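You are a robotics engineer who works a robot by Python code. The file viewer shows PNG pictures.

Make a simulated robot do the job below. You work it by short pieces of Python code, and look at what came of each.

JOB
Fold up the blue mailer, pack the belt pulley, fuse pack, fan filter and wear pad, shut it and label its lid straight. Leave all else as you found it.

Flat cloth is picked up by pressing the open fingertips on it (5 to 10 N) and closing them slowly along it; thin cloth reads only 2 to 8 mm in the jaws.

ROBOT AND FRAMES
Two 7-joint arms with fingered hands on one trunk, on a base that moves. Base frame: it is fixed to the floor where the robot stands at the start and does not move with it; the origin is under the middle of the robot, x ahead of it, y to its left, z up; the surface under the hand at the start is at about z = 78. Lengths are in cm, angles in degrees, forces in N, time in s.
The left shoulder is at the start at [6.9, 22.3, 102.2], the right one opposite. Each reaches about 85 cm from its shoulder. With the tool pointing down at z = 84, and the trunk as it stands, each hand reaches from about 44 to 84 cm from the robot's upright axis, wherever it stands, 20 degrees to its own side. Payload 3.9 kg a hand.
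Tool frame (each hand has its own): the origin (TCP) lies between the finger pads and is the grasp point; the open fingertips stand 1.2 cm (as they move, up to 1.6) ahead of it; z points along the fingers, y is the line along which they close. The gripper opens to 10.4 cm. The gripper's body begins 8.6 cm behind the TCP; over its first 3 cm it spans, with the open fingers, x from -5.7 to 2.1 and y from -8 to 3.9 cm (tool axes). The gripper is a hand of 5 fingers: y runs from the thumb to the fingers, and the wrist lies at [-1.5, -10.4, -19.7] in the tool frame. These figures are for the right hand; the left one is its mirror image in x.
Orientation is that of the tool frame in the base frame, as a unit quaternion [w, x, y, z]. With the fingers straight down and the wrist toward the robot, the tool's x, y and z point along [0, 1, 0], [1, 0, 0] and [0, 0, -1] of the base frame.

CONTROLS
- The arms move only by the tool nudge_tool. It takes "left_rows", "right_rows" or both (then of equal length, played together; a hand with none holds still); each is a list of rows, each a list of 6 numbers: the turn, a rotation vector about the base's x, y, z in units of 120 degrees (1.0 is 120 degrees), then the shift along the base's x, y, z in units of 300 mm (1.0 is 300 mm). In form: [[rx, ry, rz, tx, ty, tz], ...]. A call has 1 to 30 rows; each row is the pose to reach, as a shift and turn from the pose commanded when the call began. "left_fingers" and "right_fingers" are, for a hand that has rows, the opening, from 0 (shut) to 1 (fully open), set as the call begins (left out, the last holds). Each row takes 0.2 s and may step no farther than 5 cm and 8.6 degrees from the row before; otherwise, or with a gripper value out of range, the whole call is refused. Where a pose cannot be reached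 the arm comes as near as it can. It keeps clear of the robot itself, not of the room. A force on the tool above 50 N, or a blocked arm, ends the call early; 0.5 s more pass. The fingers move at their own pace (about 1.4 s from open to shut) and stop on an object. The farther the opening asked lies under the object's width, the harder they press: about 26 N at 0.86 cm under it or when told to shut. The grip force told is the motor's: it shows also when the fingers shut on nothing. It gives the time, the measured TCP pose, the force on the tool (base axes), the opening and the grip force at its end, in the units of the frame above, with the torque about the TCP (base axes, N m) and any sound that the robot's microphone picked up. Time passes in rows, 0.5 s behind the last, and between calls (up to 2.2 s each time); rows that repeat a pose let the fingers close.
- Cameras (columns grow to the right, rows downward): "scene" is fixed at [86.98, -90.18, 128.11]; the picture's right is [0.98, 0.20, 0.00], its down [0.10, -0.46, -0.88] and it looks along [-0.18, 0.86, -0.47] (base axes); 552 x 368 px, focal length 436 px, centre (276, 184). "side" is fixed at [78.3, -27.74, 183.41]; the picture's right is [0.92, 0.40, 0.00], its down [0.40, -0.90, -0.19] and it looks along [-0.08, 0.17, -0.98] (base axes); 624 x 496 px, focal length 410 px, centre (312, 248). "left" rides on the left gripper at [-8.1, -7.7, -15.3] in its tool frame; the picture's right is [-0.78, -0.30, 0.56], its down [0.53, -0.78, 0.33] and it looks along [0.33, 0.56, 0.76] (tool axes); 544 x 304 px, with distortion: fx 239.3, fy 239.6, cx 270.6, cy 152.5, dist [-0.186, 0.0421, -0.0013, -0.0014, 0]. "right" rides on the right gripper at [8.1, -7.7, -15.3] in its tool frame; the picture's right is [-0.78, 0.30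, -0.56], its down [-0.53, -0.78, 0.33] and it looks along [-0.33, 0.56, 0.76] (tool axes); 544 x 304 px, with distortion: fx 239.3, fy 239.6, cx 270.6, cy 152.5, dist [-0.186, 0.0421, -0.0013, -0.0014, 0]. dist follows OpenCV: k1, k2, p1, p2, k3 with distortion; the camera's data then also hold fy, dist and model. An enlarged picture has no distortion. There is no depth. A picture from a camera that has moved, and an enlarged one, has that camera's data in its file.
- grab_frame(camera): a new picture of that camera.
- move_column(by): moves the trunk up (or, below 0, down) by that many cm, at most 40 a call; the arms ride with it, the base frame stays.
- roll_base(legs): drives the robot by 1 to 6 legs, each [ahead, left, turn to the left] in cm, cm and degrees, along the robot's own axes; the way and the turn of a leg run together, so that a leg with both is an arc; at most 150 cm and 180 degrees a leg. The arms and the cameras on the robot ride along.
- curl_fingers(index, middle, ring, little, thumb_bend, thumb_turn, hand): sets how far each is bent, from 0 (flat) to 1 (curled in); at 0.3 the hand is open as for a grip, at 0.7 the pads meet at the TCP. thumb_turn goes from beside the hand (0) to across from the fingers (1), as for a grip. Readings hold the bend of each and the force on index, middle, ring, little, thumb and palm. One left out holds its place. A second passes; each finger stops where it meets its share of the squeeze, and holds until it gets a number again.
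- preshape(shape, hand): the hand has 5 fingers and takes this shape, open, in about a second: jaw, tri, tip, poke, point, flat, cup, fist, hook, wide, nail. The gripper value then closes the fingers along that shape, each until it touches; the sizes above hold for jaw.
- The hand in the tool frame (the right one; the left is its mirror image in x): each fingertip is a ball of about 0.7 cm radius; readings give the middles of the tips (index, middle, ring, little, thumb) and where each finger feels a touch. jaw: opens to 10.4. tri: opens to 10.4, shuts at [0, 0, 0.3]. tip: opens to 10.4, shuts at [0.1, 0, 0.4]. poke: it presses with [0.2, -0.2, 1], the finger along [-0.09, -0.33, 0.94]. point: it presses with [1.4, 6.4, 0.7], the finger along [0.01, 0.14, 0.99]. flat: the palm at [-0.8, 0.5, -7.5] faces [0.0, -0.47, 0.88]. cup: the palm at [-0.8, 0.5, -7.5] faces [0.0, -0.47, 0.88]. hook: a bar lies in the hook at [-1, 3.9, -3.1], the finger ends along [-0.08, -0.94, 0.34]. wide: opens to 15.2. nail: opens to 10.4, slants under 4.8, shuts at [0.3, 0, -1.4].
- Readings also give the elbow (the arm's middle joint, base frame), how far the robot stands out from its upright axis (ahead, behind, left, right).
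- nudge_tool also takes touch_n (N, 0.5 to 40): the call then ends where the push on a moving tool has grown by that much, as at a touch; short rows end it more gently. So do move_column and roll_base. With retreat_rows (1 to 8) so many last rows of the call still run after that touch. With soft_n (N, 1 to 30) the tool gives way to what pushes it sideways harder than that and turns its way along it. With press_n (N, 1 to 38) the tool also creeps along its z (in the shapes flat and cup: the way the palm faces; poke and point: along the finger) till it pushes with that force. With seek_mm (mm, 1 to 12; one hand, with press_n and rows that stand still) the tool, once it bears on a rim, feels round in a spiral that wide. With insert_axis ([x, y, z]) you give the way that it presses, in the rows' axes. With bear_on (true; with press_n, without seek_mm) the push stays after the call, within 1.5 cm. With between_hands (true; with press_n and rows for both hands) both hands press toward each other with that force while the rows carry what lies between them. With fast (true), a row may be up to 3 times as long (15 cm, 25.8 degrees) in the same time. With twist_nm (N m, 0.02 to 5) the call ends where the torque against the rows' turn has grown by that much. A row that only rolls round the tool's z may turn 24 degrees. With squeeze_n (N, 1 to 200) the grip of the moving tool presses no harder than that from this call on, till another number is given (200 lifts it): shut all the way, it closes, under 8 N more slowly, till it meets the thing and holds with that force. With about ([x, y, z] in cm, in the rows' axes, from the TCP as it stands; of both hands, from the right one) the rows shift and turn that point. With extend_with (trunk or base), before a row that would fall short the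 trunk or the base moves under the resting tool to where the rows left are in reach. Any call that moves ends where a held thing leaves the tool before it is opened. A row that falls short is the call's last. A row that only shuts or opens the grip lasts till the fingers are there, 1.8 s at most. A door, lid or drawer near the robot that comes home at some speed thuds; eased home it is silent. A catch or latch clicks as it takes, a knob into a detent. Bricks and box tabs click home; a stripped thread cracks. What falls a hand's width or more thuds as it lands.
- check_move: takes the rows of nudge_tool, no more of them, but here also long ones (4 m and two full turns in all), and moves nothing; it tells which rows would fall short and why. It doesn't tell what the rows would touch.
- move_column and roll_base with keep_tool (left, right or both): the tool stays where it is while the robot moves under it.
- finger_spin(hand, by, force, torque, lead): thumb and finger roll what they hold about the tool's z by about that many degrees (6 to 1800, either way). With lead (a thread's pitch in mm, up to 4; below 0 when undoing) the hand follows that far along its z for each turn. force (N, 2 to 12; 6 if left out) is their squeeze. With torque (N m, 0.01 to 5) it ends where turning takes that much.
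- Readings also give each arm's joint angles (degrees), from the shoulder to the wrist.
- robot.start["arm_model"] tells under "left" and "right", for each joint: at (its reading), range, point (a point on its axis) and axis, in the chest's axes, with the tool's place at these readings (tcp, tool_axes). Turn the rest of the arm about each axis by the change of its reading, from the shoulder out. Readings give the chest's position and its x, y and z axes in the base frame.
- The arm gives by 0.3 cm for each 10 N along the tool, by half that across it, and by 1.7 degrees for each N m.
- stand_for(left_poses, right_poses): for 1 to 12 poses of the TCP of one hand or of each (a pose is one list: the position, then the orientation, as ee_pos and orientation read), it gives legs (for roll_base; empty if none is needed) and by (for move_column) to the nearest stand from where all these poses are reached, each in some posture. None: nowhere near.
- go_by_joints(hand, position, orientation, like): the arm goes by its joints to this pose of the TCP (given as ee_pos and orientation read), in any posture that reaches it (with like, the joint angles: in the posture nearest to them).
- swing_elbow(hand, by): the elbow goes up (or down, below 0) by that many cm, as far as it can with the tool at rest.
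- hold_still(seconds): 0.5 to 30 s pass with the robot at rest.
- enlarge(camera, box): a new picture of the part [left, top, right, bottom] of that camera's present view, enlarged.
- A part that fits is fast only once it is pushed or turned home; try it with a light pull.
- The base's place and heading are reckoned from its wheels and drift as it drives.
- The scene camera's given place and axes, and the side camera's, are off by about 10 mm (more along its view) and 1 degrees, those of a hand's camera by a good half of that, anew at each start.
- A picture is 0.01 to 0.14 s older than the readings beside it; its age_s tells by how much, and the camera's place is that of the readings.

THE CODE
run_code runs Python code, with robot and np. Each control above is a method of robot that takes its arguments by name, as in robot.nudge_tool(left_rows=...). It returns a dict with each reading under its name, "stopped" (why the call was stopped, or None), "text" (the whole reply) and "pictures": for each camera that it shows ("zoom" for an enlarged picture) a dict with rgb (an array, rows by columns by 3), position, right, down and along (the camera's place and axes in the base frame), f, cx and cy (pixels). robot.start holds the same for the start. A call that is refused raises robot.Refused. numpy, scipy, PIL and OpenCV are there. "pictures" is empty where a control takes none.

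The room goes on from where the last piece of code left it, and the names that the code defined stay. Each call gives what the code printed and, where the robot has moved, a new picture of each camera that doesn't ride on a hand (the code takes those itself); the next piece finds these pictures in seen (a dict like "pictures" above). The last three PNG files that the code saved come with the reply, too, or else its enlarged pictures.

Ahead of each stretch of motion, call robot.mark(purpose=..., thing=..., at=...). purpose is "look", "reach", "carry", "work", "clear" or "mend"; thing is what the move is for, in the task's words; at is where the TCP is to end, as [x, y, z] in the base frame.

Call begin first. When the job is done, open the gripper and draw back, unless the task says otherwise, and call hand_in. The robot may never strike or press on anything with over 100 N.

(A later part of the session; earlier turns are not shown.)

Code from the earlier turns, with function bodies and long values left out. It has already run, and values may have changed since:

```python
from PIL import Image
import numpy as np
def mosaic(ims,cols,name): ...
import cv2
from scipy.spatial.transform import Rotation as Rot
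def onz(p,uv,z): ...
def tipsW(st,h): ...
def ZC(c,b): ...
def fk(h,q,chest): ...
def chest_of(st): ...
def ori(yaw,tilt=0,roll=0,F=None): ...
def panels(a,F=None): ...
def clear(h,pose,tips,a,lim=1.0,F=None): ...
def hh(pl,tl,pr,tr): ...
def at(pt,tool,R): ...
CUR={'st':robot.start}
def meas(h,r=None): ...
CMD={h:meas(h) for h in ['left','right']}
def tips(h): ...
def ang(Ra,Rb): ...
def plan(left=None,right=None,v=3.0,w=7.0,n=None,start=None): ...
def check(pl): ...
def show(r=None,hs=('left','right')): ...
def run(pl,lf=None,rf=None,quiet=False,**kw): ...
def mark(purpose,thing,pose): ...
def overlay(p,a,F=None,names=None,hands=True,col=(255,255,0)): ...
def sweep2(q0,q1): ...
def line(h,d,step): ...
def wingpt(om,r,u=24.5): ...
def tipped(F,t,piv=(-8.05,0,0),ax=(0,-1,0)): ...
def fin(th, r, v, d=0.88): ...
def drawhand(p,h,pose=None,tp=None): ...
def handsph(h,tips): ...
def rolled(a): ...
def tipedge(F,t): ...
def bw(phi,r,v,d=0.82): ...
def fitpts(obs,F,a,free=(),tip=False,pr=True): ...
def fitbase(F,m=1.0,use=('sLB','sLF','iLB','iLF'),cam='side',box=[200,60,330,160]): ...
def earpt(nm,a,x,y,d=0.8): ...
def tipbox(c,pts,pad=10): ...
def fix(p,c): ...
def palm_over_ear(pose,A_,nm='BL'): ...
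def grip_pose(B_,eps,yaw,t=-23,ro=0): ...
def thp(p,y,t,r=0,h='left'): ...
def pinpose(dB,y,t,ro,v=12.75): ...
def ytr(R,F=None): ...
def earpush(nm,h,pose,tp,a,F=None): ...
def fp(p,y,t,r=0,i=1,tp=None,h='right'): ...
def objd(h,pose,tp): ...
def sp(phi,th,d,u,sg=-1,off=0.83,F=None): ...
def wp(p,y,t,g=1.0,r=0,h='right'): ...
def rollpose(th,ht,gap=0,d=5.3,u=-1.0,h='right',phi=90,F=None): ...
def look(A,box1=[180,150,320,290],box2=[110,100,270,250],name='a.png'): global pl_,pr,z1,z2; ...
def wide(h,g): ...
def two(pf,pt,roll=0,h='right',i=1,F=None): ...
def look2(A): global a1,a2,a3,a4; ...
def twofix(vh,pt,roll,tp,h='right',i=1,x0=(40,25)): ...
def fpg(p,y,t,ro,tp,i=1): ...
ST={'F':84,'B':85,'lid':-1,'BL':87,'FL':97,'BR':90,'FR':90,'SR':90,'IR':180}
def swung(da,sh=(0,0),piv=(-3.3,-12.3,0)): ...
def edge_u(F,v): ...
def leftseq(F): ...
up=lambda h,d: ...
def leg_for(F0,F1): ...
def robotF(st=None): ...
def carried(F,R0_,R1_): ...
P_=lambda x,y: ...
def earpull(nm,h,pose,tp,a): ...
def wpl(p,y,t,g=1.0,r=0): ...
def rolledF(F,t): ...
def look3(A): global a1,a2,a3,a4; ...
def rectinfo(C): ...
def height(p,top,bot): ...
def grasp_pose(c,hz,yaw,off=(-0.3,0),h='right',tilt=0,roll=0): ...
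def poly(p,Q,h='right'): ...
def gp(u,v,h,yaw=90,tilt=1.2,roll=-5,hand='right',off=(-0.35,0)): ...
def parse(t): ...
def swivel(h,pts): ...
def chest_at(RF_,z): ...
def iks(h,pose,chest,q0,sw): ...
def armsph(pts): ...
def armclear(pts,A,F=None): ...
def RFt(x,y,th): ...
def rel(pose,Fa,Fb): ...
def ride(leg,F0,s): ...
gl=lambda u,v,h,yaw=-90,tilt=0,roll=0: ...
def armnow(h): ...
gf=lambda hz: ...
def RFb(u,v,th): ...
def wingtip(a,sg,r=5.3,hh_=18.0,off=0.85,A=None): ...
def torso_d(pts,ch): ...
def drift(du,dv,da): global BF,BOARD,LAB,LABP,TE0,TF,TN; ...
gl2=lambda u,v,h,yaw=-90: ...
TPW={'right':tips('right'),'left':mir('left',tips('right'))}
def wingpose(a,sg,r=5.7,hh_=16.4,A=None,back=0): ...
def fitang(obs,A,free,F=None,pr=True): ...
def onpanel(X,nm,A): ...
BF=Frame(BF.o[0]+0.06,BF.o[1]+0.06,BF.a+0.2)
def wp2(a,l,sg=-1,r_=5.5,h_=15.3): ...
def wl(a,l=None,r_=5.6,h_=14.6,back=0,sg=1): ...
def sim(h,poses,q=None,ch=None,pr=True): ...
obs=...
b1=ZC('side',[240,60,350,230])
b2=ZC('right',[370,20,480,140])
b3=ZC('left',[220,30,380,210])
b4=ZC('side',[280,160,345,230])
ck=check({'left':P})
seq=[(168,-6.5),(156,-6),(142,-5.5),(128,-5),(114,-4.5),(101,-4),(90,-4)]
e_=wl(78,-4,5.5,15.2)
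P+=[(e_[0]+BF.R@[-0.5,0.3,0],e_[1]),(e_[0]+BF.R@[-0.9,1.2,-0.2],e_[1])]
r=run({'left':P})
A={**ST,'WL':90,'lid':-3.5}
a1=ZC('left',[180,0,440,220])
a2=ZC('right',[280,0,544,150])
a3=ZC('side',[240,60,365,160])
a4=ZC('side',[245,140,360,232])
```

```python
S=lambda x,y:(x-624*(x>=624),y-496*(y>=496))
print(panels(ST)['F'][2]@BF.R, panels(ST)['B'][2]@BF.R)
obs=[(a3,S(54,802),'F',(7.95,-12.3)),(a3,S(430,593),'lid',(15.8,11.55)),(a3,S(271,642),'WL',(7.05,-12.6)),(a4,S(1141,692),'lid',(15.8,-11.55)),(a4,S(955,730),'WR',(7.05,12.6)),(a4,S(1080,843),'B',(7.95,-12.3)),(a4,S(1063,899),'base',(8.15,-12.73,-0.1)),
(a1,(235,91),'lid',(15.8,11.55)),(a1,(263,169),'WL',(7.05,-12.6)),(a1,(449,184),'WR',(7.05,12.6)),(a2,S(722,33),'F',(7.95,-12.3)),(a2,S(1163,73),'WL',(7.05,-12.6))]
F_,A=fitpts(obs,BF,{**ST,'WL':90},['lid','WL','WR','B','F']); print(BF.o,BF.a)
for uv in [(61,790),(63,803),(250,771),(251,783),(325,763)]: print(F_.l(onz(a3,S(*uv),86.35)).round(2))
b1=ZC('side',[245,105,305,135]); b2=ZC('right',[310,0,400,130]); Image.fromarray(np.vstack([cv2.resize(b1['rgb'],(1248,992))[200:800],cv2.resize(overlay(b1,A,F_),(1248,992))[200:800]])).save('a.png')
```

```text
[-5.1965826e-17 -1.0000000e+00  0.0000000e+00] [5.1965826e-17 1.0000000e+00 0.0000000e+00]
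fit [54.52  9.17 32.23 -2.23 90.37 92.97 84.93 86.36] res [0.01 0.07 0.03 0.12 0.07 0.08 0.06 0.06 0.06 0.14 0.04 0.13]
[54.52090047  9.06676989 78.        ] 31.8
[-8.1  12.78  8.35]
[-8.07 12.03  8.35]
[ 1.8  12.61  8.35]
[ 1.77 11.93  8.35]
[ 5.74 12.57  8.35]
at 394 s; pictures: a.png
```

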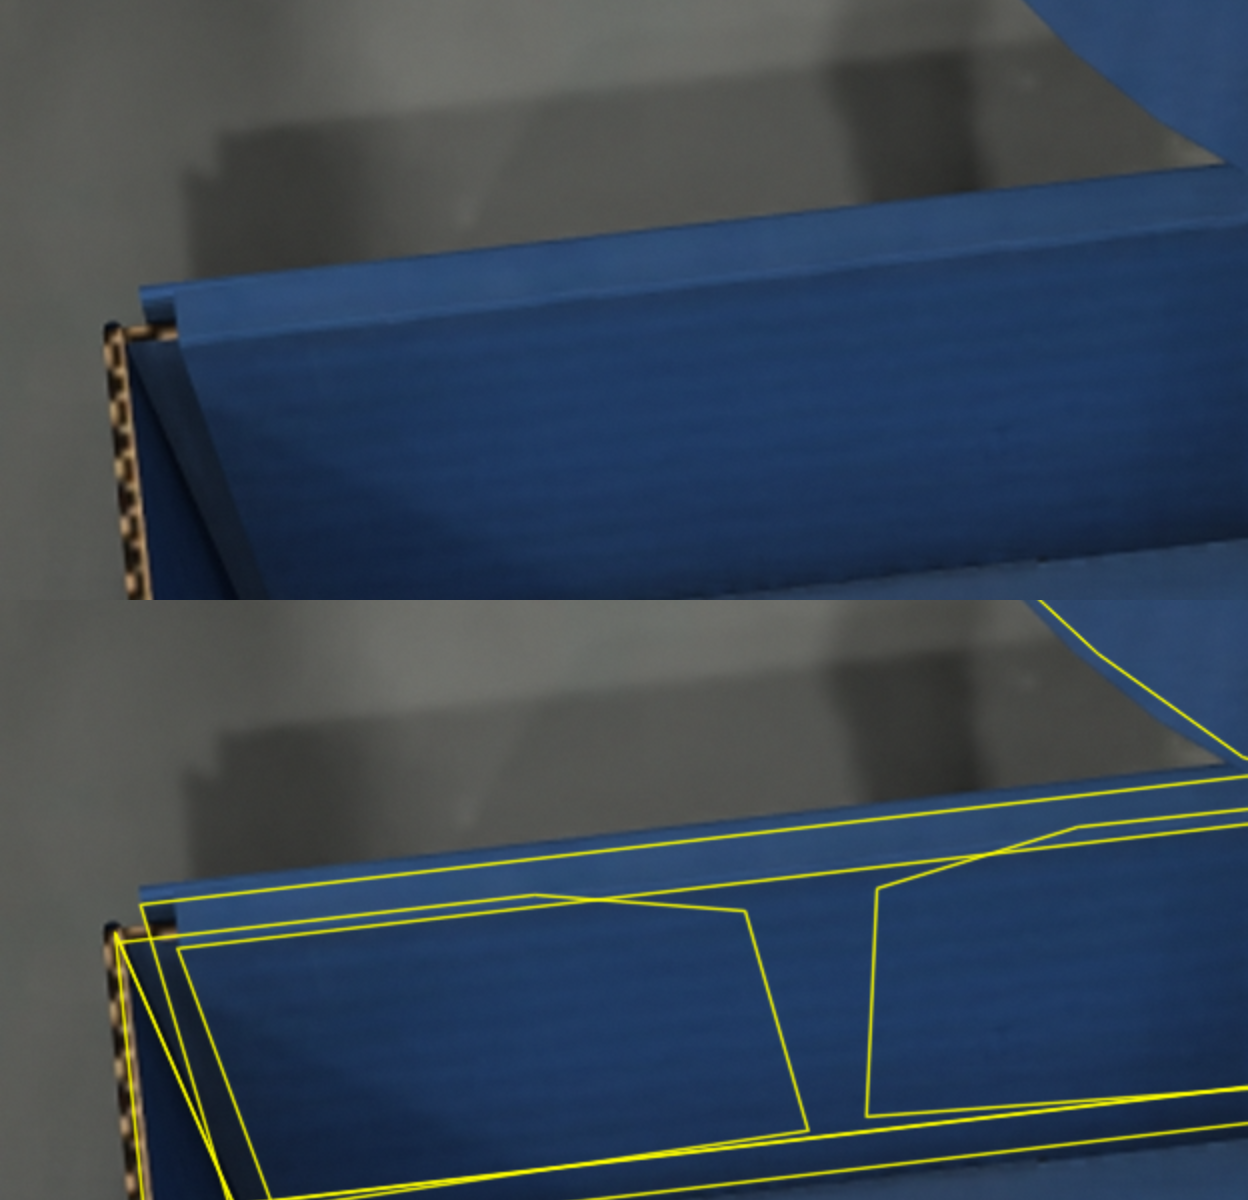

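```python
BF=F_; ST.update(A); ST['tuck']=0
tLh=wide('left',0.1)-[0,0,0.1]; print(tLh.round(2))
def sidehold(dz=0,t=48,u=-1.0,v=12.5): return at(BF.w([u,v,8.33+0.7+dz]),(tLh[0]+tLh[1])/2,ori(-90,t,0))
for t in (42,48,55):
    p=sidehold(0,t); print(t,np.array([BF.l(p[0]+p[1]@x) for x in tLh]).round(2).tolist()); print('   ',[clear('left',p,tLh,{**ST,'lid':l,'tuck':100},0.8).get('WL') for l in (40,60,80,94)],clear('left',p,tLh,{**ST,'lid':94,'tuck':88},0.8))
def tuckpt(th,s,off=0,v=2.0,l=None,B=None):
    A_={**ST,'tuck':th}
    if l is not None: A_['lid']=l
    if B is not None: A_['B']=B
    o,ex,ey,n,_=panels(A_)['tuck']; return o+ex*s+ey*v-n*off
def pinch(th,t,l=None,s=4.7,yaw=0): return at(tuckpt(th,s,0,1.0,l),[0,0,0.35],ori(yaw,t,0))
tR3=wide('right',0.3)-[0,0,0.2]; tR0=wide('right',0.02)
p0=pinch(0,22); print(BF.l(p0[0]),clear('right',p0,tR3,ST,2),clear('right',p0,tR0,ST,1))
R0=meas('right'); L0=CMD['left']=meas('left'); CMD['right']=R0
WRp=[(R0[0]+[0,0,1.0],R0[1],0.8),(R0[0]+BF.R@[-0.5,0.1,5],R0[1],2.0),(R0[0]+BF.R@[-1.2,0.3,10.5],ori(85,0,-10)),(BF.w([-3.5,-2.5,21]),ori(52,8,-6)),(BF.w([2,-0.3,31.5]),ori(18,16,-2)),(BF.w([8.6,0.9,33.6]),ori(2,21,0)),(p0[0]+BF.R@[-0.2,0,2.2],p0[1],1.8),p0+(1.2,)]
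hl=sidehold(0.45)
WLp=[(L0[0]+BF.R@[-1.5,1.2,-0.5],Rot.from_rotvec(Rot.from_matrix(hl[1]@L0[1].T).as_rotvec()*0.35).as_matrix()@L0[1]),(hl[0]+BF.R@[0,1.2,2.5],hl[1]),hl+(0.5,)]
pl=plan(left=WLp,right=WRp,w=8)
tR5=tips('right')
for k,(a,b) in enumerate(zip(pl['left'],pl['right'])):
    print(BF.l(a[0]).round(1),clear('left',a,TPW['left'] if k<3 else tLh,ST,1.0),'|',BF.l(b[0]).round(1),clear('right',b,tR5,ST,1.3),hh(a,tLh,b,tR5)[0])
check(pl); sim('right',pl['right'][::3]+[pinch(th,t) for th,t in [(0,22),(25,50),(55,68),(90,76)]]); sim('left',pl['left'][::4]+[hl]);
```

```text
[[-0.61  1.47  0.51]
 [ 1.1   1.47  0.54]
 [ 2.71  1.55  0.14]
 [ 4.24  1.75 -1.23]
 [-0.   -1.57  0.42]]
42 [[-1.85, 12.51, 9.04], [-0.15, 12.49, 9.02], [1.47, 12.7, 9.37], [3.0, 13.47, 10.52], [-1.24, 14.83, 7.07]]
    [('middle2', -0.05), ('middle2', -0.07), ('middle2', -0.04), ('middle3', 0.52)] {'lid': ('middle3', 0.49), 'WL': ('middle3', 0.52), 'SL': ('middle3', 0.23), 'IL': ('middle3', 0.32)}
48 [[-1.85, 12.51, 9.04], [-0.15, 12.49, 9.02], [1.47, 12.73, 9.35], [3.0, 13.62, 10.41], [-1.24, 14.61, 6.84]]
    [('middle2', 0.12), ('middle2', 0.11), ('middle2', 0.13), ('middle3', 0.52)] {'lid': ('middle3', 0.49), 'WL': ('middle3', 0.52), 'SL': ('middle3', 0.23), 'IL': ('middle3', 0.32)}
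55 [[-1.85, 12.51, 9.04], [-0.15, 12.49, 9.02], [1.47, 12.77, 9.31], [3.0, 13.78, 10.27], [-1.24, 14.33, 6.6]]
    [('middle3', 0.28), ('middle3', 0.22), ('middle3', 0.2), ('middle3', 0.52)] {'lid': ('middle3', 0.49), 'WL': ('middle3', 0.52), 'SL': ('middle3', 0.23), 'IL': ('middle3', 0.32)}
[11.22721116  1.         28.70711685] {'tuck': ('little3', 1.24)} {'tuck': ('little3', -0.54)}
[-0.4 15.1 14.9] {} | [-3.3 -4.1  1.5] {'base': ('index3', 0.18), 'table': ('index3', 0.44)} 13.9
[-0.8 15.4 14.9] {} | [-3.3 -4.1  2.3] {'base': ('index3', 0.95), 'table': ('index3', 1.21)} 13.8
[-1.1 15.7 14.8] {} | [-3.4 -4.1  3.6] {} 13.5
[-1.4 16.  14.7] {} | [-3.7 -4.   5.6] {} 12.8
[-1.6 16.1 14.6] {} | [-4.  -4.   7.8] {} 12.2
[-1.7 16.2 14.4] {} | [-4.4 -3.8 10.6] {} 11.7
[-1.7 16.1 14.2] {} | [-4.5 -3.8 12.9] {} 11.6
[-1.7 16.1 14. ] {} | [-4.4 -3.6 14.9] {} 11.9
[-1.6 16.  13.7] {} | [-4.2 -3.4 16.8] {} 12.3
[-1.6 15.9 13.4] {} | [-3.9 -3.  18.6] {} 12.7
[-1.5 15.7 13. ] {} | [-3.6 -2.6 20.5] {} 13.1
[-1.4 15.6 12.6] {} | [-3.1 -2.2 22.6] {} 13.7
[-1.4 15.4 12.2] {} | [-2.3 -1.8 25. ] {} 14.5
[-1.3 15.3 11.8] {} | [-1.2 -1.4 27.4] {} 16.0
[-1.3 15.2 11.5] {} | [ 0.1 -0.9 29.6] {} 17.7
[-1.2 15.  11.1] {} | [ 1.6 -0.4 31.2] {} 19.4
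[-1.2 14.9 10.8] {} | [ 3.7  0.1 32.4] {} 19.8
[-1.2 14.7 10.5] {} | [ 6.6  0.6 33.3] {} 19.9
[-1.2 14.6 10.1] {} | [ 8.7  0.9 33.6] {} 20.1
[-1.2 14.4  9.8] {} | [10.1  1.  32.7] {} 19.7
[-1.2 14.3  9.5] {} | [11.   1.  31.2] {} 18.9
[-1.2 14.1  9.2] {} | [11.1  1.  30.1] {} 18.3
[-1.2 13.9  8.8] {'SL': ('middle3', 0.79), 'IL': ('middle3', 0.86)} | [11.2  1.  29. ] {} 17.7
[-1.2 13.9  8.7] {'SL': ('middle3', 0.68), 'IL': ('middle3', 0.74)} | [11.2  1.  28.7] {} 17.5
check: every row is in reach
left fingertips at the last pose, as now bent (base frame): [[47.2, 17.4, 89.4], [48.7, 18.3, 89.3], [49.9, 19.3, 89.7], [50.8, 20.9, 90.7], [44.7, 22.4, 83.2]]
right fingertips at the last pose, as now bent (base frame): [[66.9, 18.4, 107.2], [67.8, 17.0, 107.1], [68.7, 15.7, 107.6], [69.1, 14.1, 108.9], [60.4, 13.6, 104.1]]
    [-3.3 -4.1  1.5] [57, 46, -68, 118, 72, -57, -31] e 0.0 sw 73 d 36 torso 22
    [-3.7 -4.   5.6] [61, 47, -66, 121, 75, -61, -27] e 0.0 sw 72 d 34 torso 21
    [-4.5 -3.8 12.9] [69, 46, -62, 127, 79, -69, -13] e 0.0 sw 70 d 32 torso 20
    [-3.9 -3.  18.6] [73, 45, -57, 132, 71, -74, 16] e 0.0 sw 68 d 29 torso 16
    [-2.3 -1.8 25. ] [82, 37, -55, 133, 62, -88, 43] e 0.0 sw 67 d 29 torso 13
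    [ 1.6 -0.4 31.2] [93, 28, -57, 125, 55, -100, 61] e 0.0 sw 70 d 32 torso 14
    [ 8.7  0.9 33.6] [101, 22, -68, 112, 45, -101, 74] e 0.0 sw 80 d 39 torso 18
    [11.1  1.  30.1] [98, 22, -72, 110, 39, -98, 75] e 0.0 sw 80 d 39 torso 20
    [11.2  1.  28.7] [96, 22, -73, 111, 38, -97, 76] e 0.0 sw 80 d 39 torso 20
    [ 9.1  1.  28.4] [92, 24, -88, 126, 1, -102, 89] e 0.0 sw 88 d 32 torso 14
    [ 7.  1. 27.] [78, 24, -93, 128, -34, -102, 84] e 0.0 sw 81 d 31 torso 12
    [ 5.8  1.  24.4] [70, 24, -97, 125, -52, -101, 86] e 0.0 sw 78 d 33 torso 12
    [-0.4 15.1 14.9] [25, 65, -33, 133, 47, -31, 80] e 0.0 sw 74 d 29 torso 19
    [-1.6 16.1 14.6] [63, 77, -83, 127, 28, 3, 87] e 0.0 sw 97 d 32 torso 23
    [-1.6 16.  13.7] [69, 73, -89, 115, 8, 26, 85] e 0.0 sw 98 d 37 torso 28
    [-1.4 15.4 12.2] [71, 65, -90, 103, -3, 46, 74] e 0.0 sw 97 d 42 torso 30
    [-1.2 14.9 10.8] [71, 62, -90, 99, -6, 50, 70] e 0.0 sw 96 d 44 torso 30
    [-1.2 14.3  9.5] [69, 60, -90, 98, -6, 49, 68] e 0.0 sw 96 d 44 torso 30
    [-1.2 13.9  8.7] [68, 60, -90, 98, -6, 49, 67] e 0.0 sw 96 d 44 torso 30
at 394 s; pictures: scene, side
```

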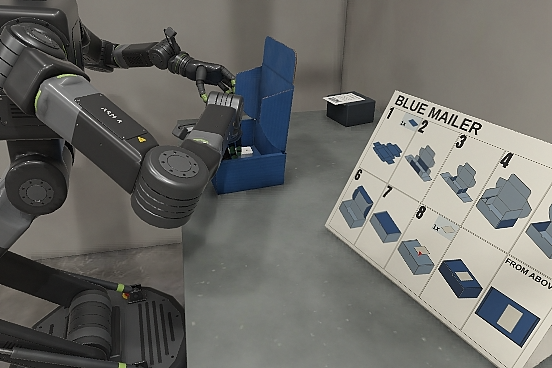

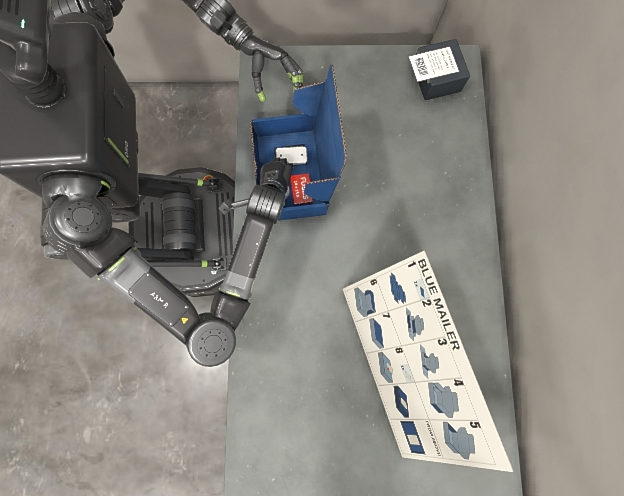

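```python
hl=sidehold(0.6,54,-1.0,12.55)
WLp=[(L0[0]+BF.R@[-1.5,1.5,-0.3],Rot.from_rotvec(Rot.from_matrix(hl[1]@L0[1].T).as_rotvec()*0.35).as_matrix()@L0[1]),(hl[0]+BF.R@[0,1.4,2.5],hl[1]),hl+(0.5,)]
pl=plan(left=WLp,right=WRp,w=8)
CMD['right']=(R0[0]-[0,0,0.7],R0[1])
mark('reach','blue mailer (tuck flap)',p0)
r=run(pl,lf=0.1)
for h in('left','right'): CMD[h]=meas(h)
for h in('left','right'): print(np.array([BF.l(x) for x in tipsW(r,h)]).round(2).tolist())
a1=ZC('left',[190,90,380,260]); a2=ZC('right',[160,40,400,280]); a3=ZC('side',[245,85,325,150]); a4=ZC('scene',[170,0,330,150])
mosaic([overlay(a,ST) for a in (a1,a2,a3,a4)],2,'a.png')
```

```text
>> left joints allow a turn about the tool's z of: [20.0, -120.0] | right joints allow a turn about the tool's z of: [140.0, -190.0] | stopped in row 3 (right hand): the held thing left the tool; the commanded pose is now the measured one
t 394.9 stopped: stopped in row 3 (right hand): the held thing left the tool; the commanded pose is now the measured one {}
  left tcp(box) [-0.3  15.26 14.84] err [0. 0. 0.] 0.0 F(box) [ 0.  -0.1  0.4] ff [0.1, 0.0, 0.0, 0.0, 0.0, 0.0] open 1.97 q [23, 66, -33, 133, 48, -28, 78]
  right tcp(box) [-3.35 -4.57  1.66] err [0. 0. 0.] 0.0 F(box) [ 0.5  0.8 -0.6] ff [0.0, 0.0, 0.1, 0.1, 0.0, 0.0] open 7.59 q [57, 47, -68, 119, 72, -58, -30]
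[[1.36, 14.57, 15.4], [1.45, 15.48, 14.0], [1.63, 16.71, 12.95], [2.15, 18.7, 12.33], [-2.23, 15.01, 14.38]]
[[-3.83, -0.05, 1.18], [-2.13, -0.07, 1.49], [-0.61, -0.0, 2.11], [0.54, 0.04, 3.83], [-3.42, -9.19, 1.44]]
at 395 s; pictures: scene, side, a.png
```

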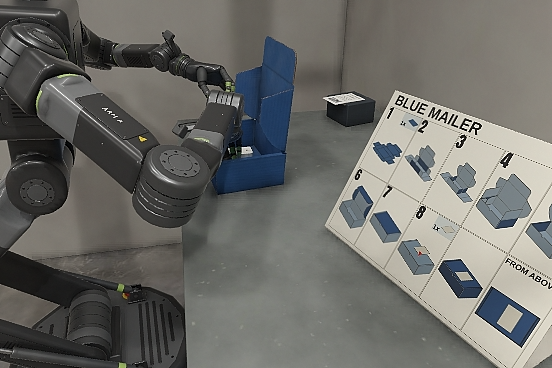

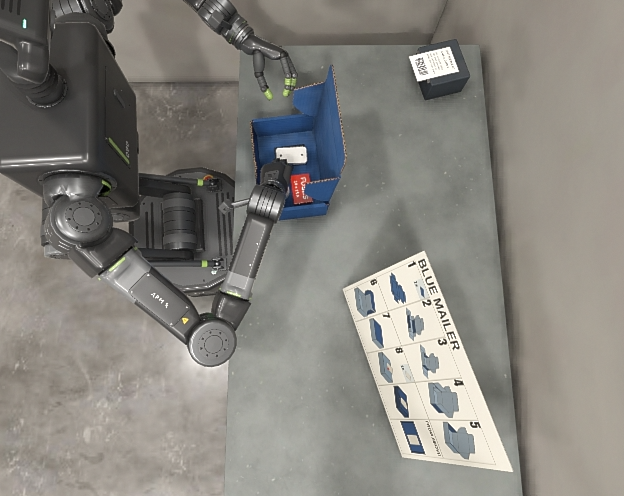

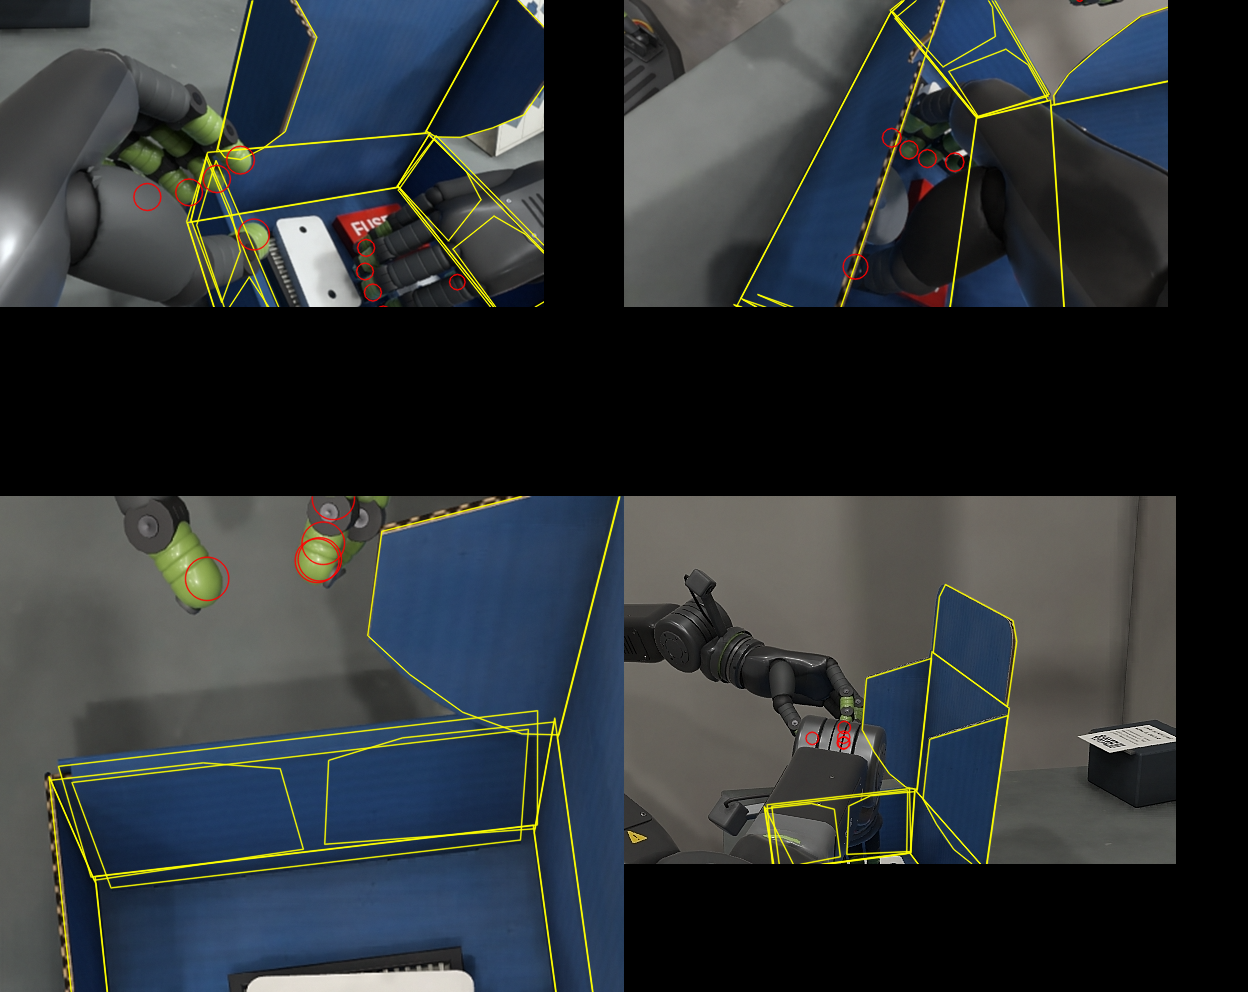

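```python
R0=CMD['right']; L0=CMD['left']
WRp=[(R0[0]+BF.R@[-0.5,0.35,4.8],R0[1],2.2),(R0[0]+BF.R@[-1.1,0.7,10.3],ori(85,0,-10))]+WRp[3:]
WLp=[(L0[0]+BF.R@[-1.4,1.3,-0.3],Rot.from_rotvec(Rot.from_matrix(hl[1]@L0[1].T).as_rotvec()*0.35).as_matrix()@L0[1])]+WLp[1:]
pl=plan(left=WLp,right=WRp,w=8)
print(min(min([v[1] for k,v in clear('right',b,tips('right'),ST,5).items() if k not in('base','table')] or [5]) for b in pl['right']))
r=run(pl,lf=0.1)
for h in('left','right'): print(np.array([BF.l(x) for x in tipsW(r,h)]).round(2).tolist())
a1=ZC('left',[190,90,380,260]); a2=ZC('right',[160,40,400,280]); a3=ZC('side',[245,85,325,150]); a4=ZC('scene',[170,0,330,150])
mosaic([overlay(a,ST) for a in (a1,a2,a3,a4)],2,'a.png')
```

```text
0.97
  >> left joints allow a turn about the tool's z of: [360.0, -60.0] | right joints allow a turn about the tool's z of: [120.0, -230.0]
t 401.1 stopped: None {}
  left tcp(box) [-1.6  13.81  8.78] err [-0.36 -0.03  0.03] 0.2 F(box) [ 0.3 -0.6  0.9] ff [0.0, 0.0, 0.1, 0.0, 0.0, 0.1] open 1.38 q [80, 58, -108, 97, 13, 53, 50]
  right tcp(box) [11.09  1.07 28.98] err [-0.14  0.07  0.27] 0.2 F(box) [-0.   0.9  0.3] ff [0.1, 0.0, 0.1, 0.0, 0.1, 0.0] open 7.59 q [95, 22, -70, 112, 37, -100, 75]
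[[-2.28, 12.56, 9.76], [-0.5, 12.68, 9.69], [1.11, 12.89, 9.97], [2.71, 13.77, 10.83], [-1.56, 14.47, 7.32]]
[[15.41, 1.67, 30.31], [15.41, -0.06, 30.3], [15.36, -1.67, 30.63], [14.86, -3.12, 32.03], [6.88, 1.14, 27.07]]
at 401 s; pictures: scene, side, a.png
```

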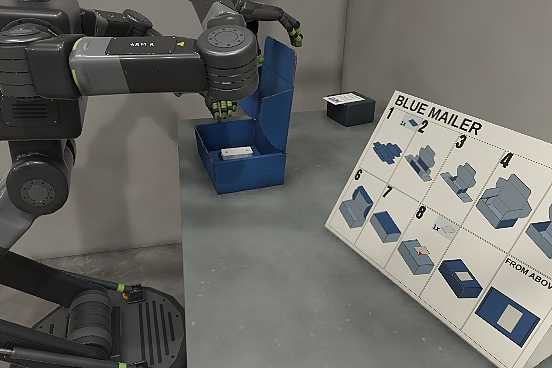

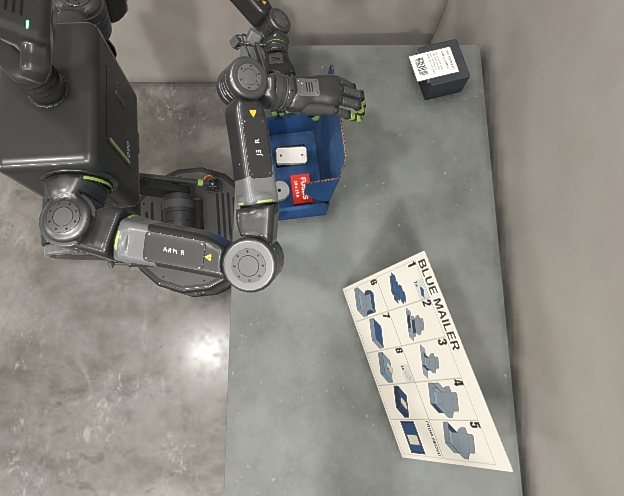

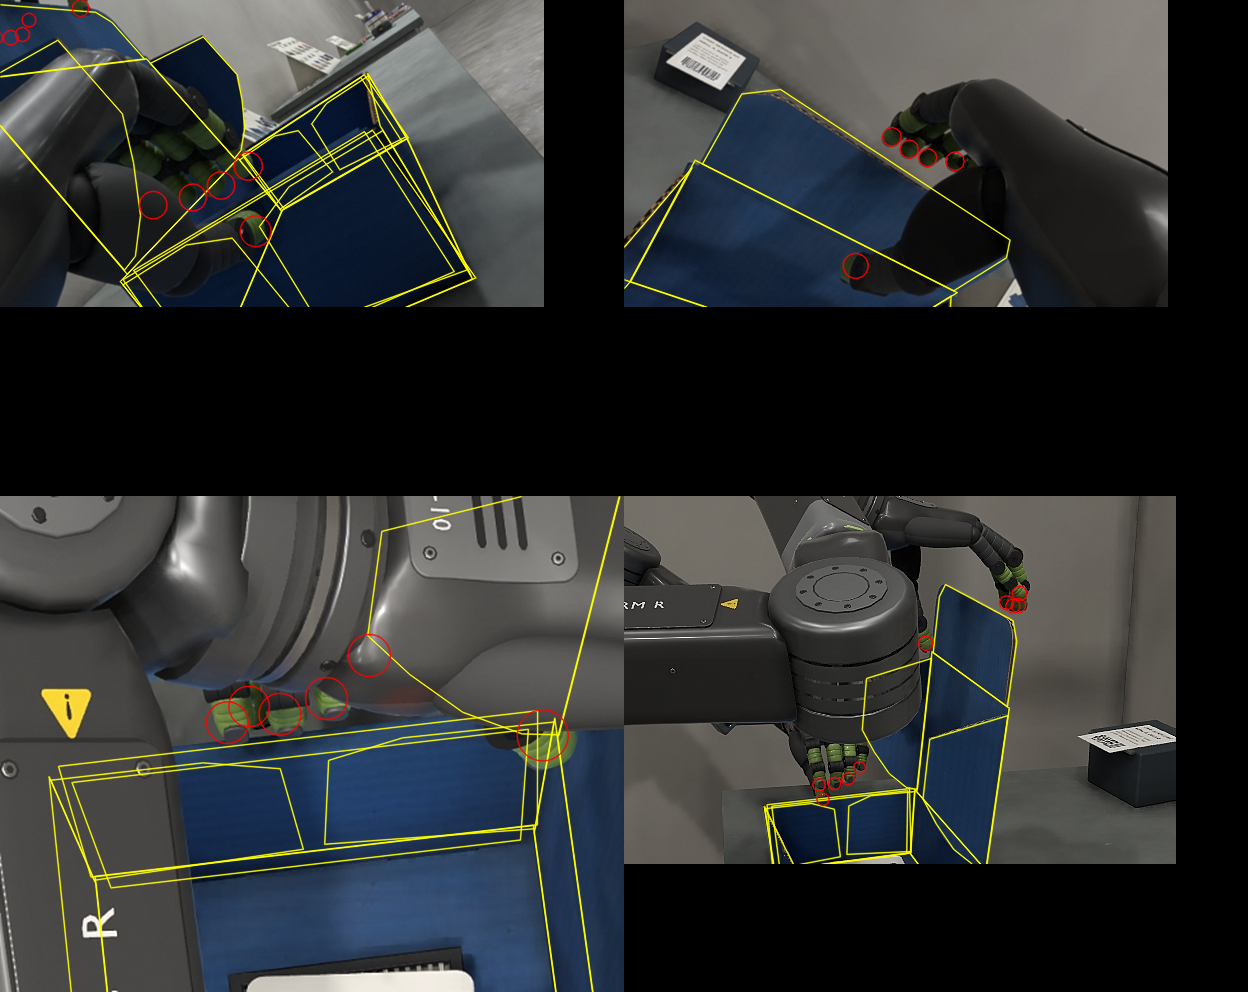

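```python
m=meas('left'); CMD['left']=m
t=(m[0]+BF.R@[0,-0.17,-0.55],m[1])
mark('work','blue mailer (hold the box down)',t)
r=run({'left':[(m[0]+BF.R@[0,-0.17,-0.3],m[1]),t,t,t,t,t]},press_n=17,bear_on=True,insert_axis=[0,0,-1],squeeze_n=32)
print(np.array([BF.l(x) for x in tipsW(r,'left')]).round(2).tolist())
mark('work','blue mailer (tuck flap)',pinch(90,76))
r=run({'right':[p0]*5},rf=0.0,squeeze_n=30); show(r,('left',))
print(r['right_fingertips'],r['right_finger_force'])
a1=ZC('left',[190,90,380,260]); a2=ZC('right',[160,40,400,280]); a3=ZC('side',[290,60,380,200]); a4=ZC('scene',[170,0,330,150])
mosaic([overlay(a,ST) for a in (a1,a2,a3,a4)],2,'a.png')
```

```text
>> left_mean force: [-1.06, 1.66, 14.73] | left_still pressing with: 17 | left_touch: [[-0.58, 1.36, 0.71], [1.28, 1.44, 0.88], [3.19, 1.4, 0.77], -, -] | right_mean force: [0.11, -0.21, 0.13] | left joints allow a turn about the tool's z of: [360.0, -60.0]
t 402.9 stopped: None {}
  left tcp(box) [-1.58 13.68  7.43] err [0. 0. 0.] 0.0 F(box) [-0.   1.1 17.8] ff [8.6, 8.9, 1.2, 0.0, 0.0, 0.1] open 1.55 q [77, 57, -107, 94, 14, 55, 48]
[[-2.19, 12.29, 8.46], [-0.48, 12.39, 8.59], [1.26, 12.86, 8.7], [2.71, 13.67, 9.51], [-1.52, 14.31, 5.95]]
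  >> left_mean force: [0.15, 0.15, 17.14] | left_still pressing with: 17 | left_touch: [[-0.6, 1.12, 0.74], [1.18, 1.18, 0.8], -, -, -] | right_mean force: [-0.34, -0.15, 0.15] | right_touch: [[0.53, 0.01, 0.14], [-0.95, 0.01, -0.01], [-2.73, 0.1, -0.19], -, [-0.03, -0.46, 0.34]] | right joints allow a turn about the tool's z of: [120.0, -230.0]
t 407.7 stopped: None {}
  right tcp(box) [11.07  1.11 28.87] err [-0.15  0.11  0.16] 0.6 F(box) [-1.3  0.6 -0.1] ff [11.1, 4.5, 4.3, 0.0, 21.0, 0.0] open 0.4 q [95, 22, -70, 112, 37, -99, 74]
t 407.7 stopped: None {}
  left tcp(box) [-1.4  13.67  7.62] err [ 0.18 -0.01  0.19] 0.1 F(box) [ 0.   1.2 16.5] ff [8.6, 7.7, 0.1, 0.1, 0.0, 0.1] open 1.4 q [77, 57, -107, 95, 14, 55, 48]
[[0.47, 0.45, 0.22], [-0.98, 0.53, 0.28], [-2.75, 0.51, -0.05], [-4.28, 4.0, -1.14], [-0.04, -0.93, 0.22]] 26.0
at 408 s; pictures: scene, side, a.png
```

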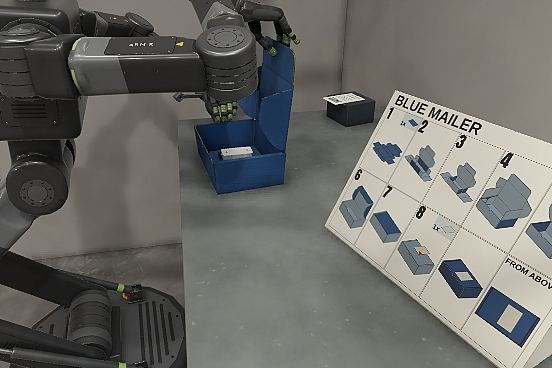

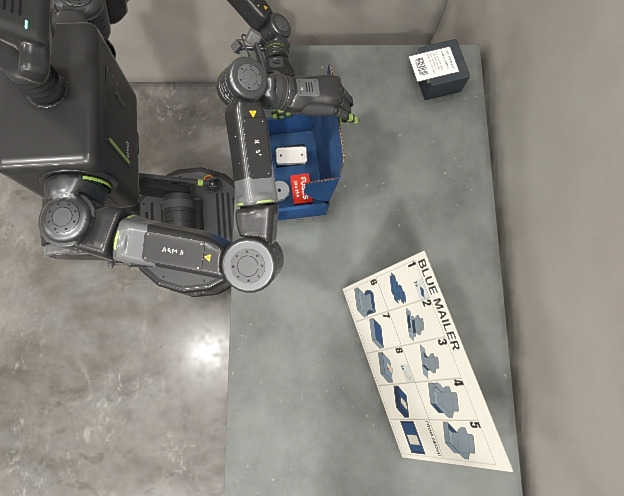

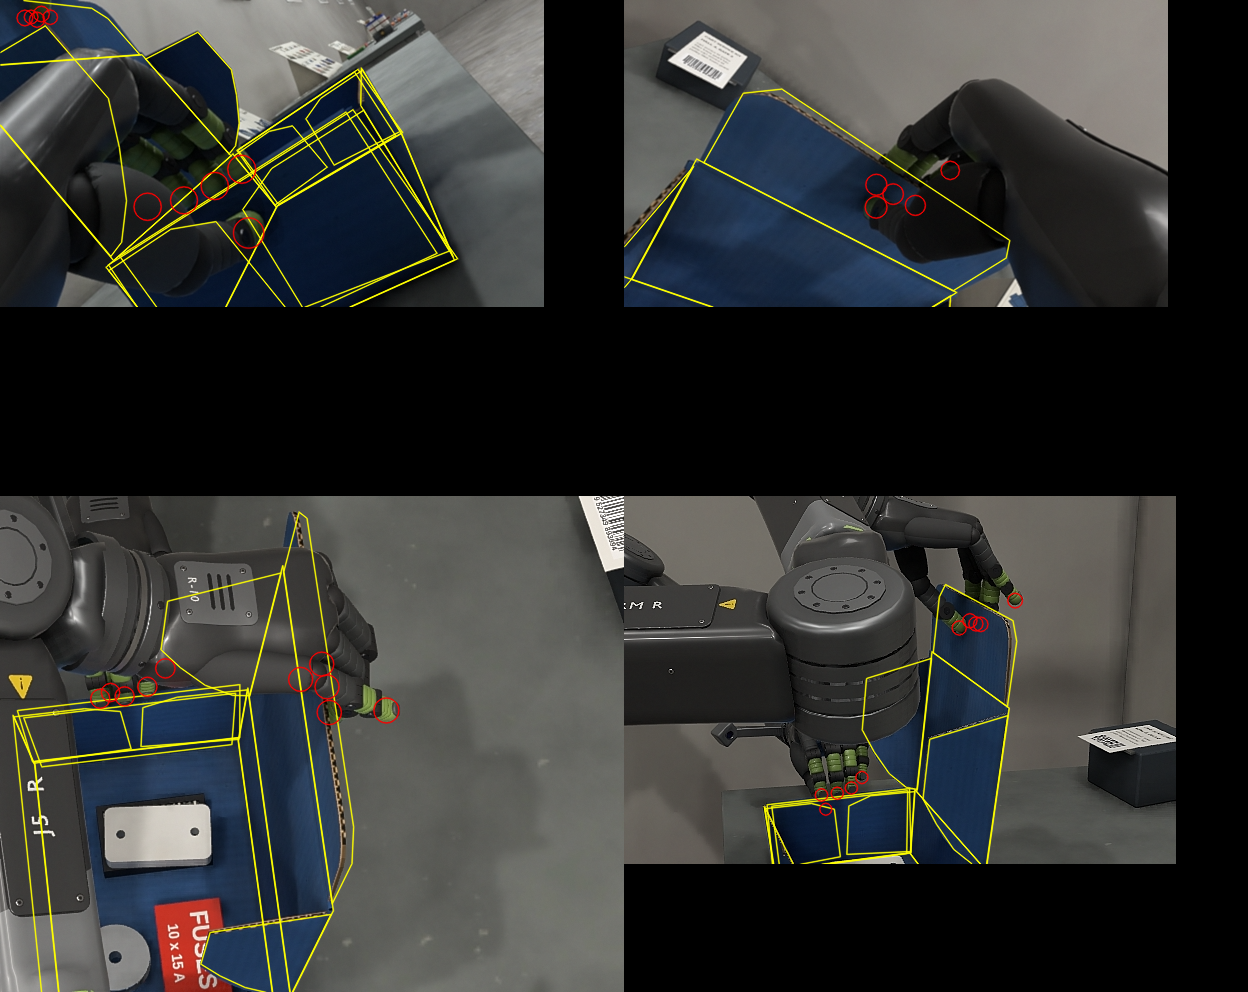

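```python
seq=[(0,27),(1,34),(3,41.5),(7,49),(13,56.5),(20,63),(28,68.5),(36,72),(43,74),(47,75)]
P=[pinch(th,t,s=4.8) for th,t in seq]
for p,(th,t) in list(zip(P,seq))[::3]: print(th,BF.l(p[0]).round(1),clear('right',p,tips('right'),{**ST,'tuck':th},1.0),hh(meas('left'),tips('left'),p,tips('right'))[0])
ck=check({'right':P})
if 'every row is in reach' in ck['text']:
    r=run({'right':P}); show(r,('left',))
A={**ST,'tuck':47}
a1=ZC('left',[120,0,380,200]); a2=ZC('right',[100,40,400,280]); a3=ZC('side',[290,60,380,200]); a4=ZC('scene',[170,0,330,150])
mosaic([overlay(a,A) for a in (a1,a2,a3,a4)],2,'a.png')
```

```text
0 [11.2  1.  28.8] {'tuck': ('ring3', -0.59)} 20.1
7 [10.5  1.  28.8] {'tuck': ('index2', -0.78)} 17.7
28 [ 8.7  1.  28.3] {'tuck': ('index2', -0.78)} 13.2
47 [ 7.4  1.  27.5] {'tuck': ('ring3', -0.6)} 11.7
check: every row is in reach
right fingertips at the last pose, as now bent (base frame): [[60.2, 14.6, 105.9], [61.0, 13.3, 106.0], [61.7, 11.7, 106.1], [62.3, 10.3, 109.8], [60.1, 13.9, 104.7]]
  >> left_still pressing with: 17 | left_touch: [[-0.69, 1.14, 0.66], [1.24, 1.18, 0.82], -, -, -] | right_touch: [[1.33, 0.98, -1.7], [-0.98, 0.05, 0.04], [-2.75, 0.08, -0.16], -, [0.16, -0.62, 0.4]] | right joints allow a turn about the tool's z of: [90.0, -140.0]
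t 410.2 stopped: None {}
  right tcp(box) [ 7.24  1.05 27.65] err [-0.11  0.05  0.15] 0.4 F(box) [-1.8 -0.8  0. ] ff [15.6, 5.4, 5.7, 0.0, 29.1, 0.1] open 0.35 q [83, 23, -101, 126, -40, -105, 90]
t 410.2 stopped: None {}
  left tcp(box) [-1.34 13.72  7.71] err [0.24 0.04 0.28] 0.1 F(box) [ 1.5  1.3 16.9] ff [7.8, 9.4, 0.0, 0.0, 0.0, 0.0] open 1.49 q [77, 57, -107, 94, 14, 55, 48]
at 410 s; pictures: scene, side, a.png
```

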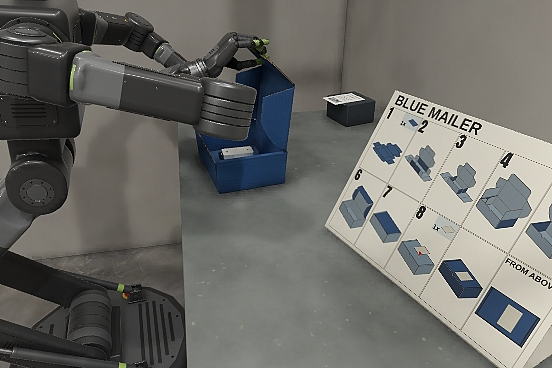

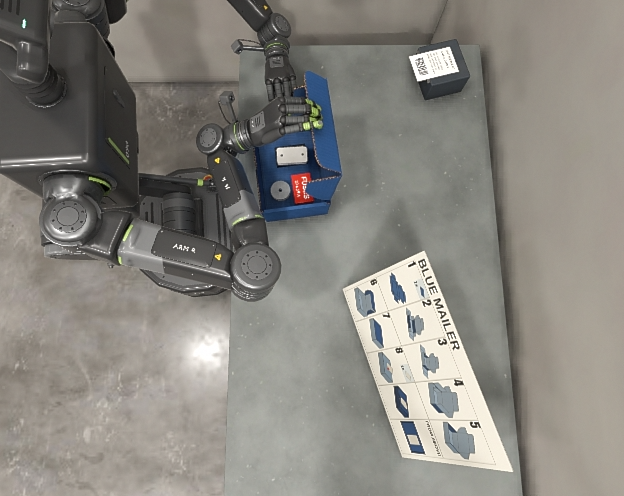

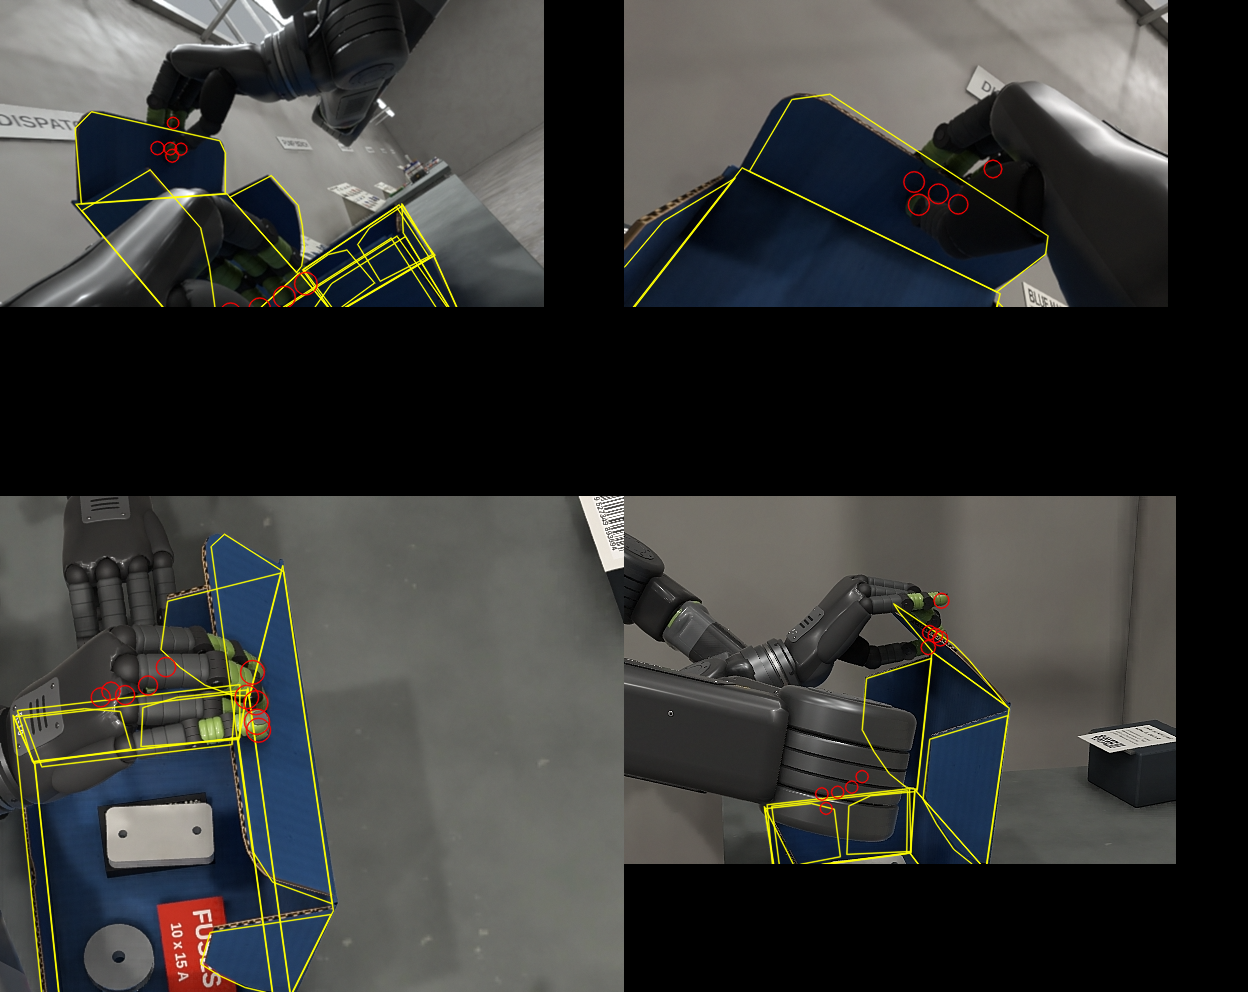

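```python
seq=[(52,75),(60,74.5),(69,74),(78,73),(86,72),(92,71.5),(95,71)]
P=[pinch(th,t,s=4.85) for th,t in seq]
qs=sim('right',P[::3],pr=False); ch=chest_of(CUR['st'])
for p,q,(th,t) in zip(P[::3],qs,seq[::3]): print(th,BF.l(p[0]).round(1),q.round(),clear('right',p,tips('right'),{**ST,'tuck':th},3.0),hh(meas('left'),tips('left'),p,tips('right')),armclear(fk('right',q,ch)[2],{**ST,'tuck':th}))
ck=check({'right':P})
if 'every row is in reach' in ck['text']:
    r=run({'right':P}); show(r,('left',))
A={**ST,'tuck':95}
a1=ZC('left',[120,0,380,200]); a2=ZC('right',[100,40,400,280]); a3=ZC('side',[245,65,365,232]); a4=ZC('scene',[170,20,330,200])
mosaic([overlay(a,A) for a in (a1,a2,a3,a4)],2,'a.png')
```

```text
52 [ 7.   1.  27.3] [  76.   24.  -96.  126.  -44. -101.   86.] {'tuck': ('index3', -0.58)} (11.7, 'index1', 'cam') (10.0, 'F')
78 [ 5.8  1.  25.4] [  71.   24.  -94.  127.  -47. -101.   83.] {'tuck': ('index3', -0.52)} (11.7, 'index1', 'cam') (9.3, 'F')
95 [ 5.6  1.  24. ] [  68.   24.  -93.  127.  -47. -100.   83.] {'tuck': ('index3', -0.52)} (11.6, 'index1', 'cam') (8.7, 'F')
check: every row is in reach
right fingertips at the last pose, as now bent (base frame): [[58.3, 14.1, 102.3], [59.4, 12.3, 102.4], [60.3, 10.9, 102.6], [61.0, 9.5, 106.3], [58.4, 13.1, 101.1]]
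  >> left_still pressing with: 17 | left_touch: [[-0.58, 1.17, 0.66], [1.14, 1.1, 0.83], -, -, -] | right_touch: [[0.96, -0.06, 0.27], [-0.9, -0.17, 0.25], [-2.7, -0.17, -0.01], -, [0.1, -0.53, 0.14]] | right joints allow a turn about the tool's z of: [80.0, -150.0]
t 412.2 stopped: None {}
  right tcp(box) [ 5.2   1.09 24.68] err [-0.38  0.09  0.65] 0.3 F(box) [-1.4 -0.9  5.3] ff [14.7, 6.4, 4.6, 0.0, 20.5, 0.0] open 0.32 q [68, 24, -92, 128, -47, -100, 81]
t 412.2 stopped: None {}
  left tcp(box) [-1.41 13.81  7.71] err [0.17 0.13 0.28] 0.0 F(box) [ 1.1  1.4 17.2] ff [7.8, 9.5, 0.0, 0.0, 0.0, 0.0] open 1.38 q [77, 57, -107, 94, 14, 55, 48]
at 412 s; pictures: scene, side, a.png
```

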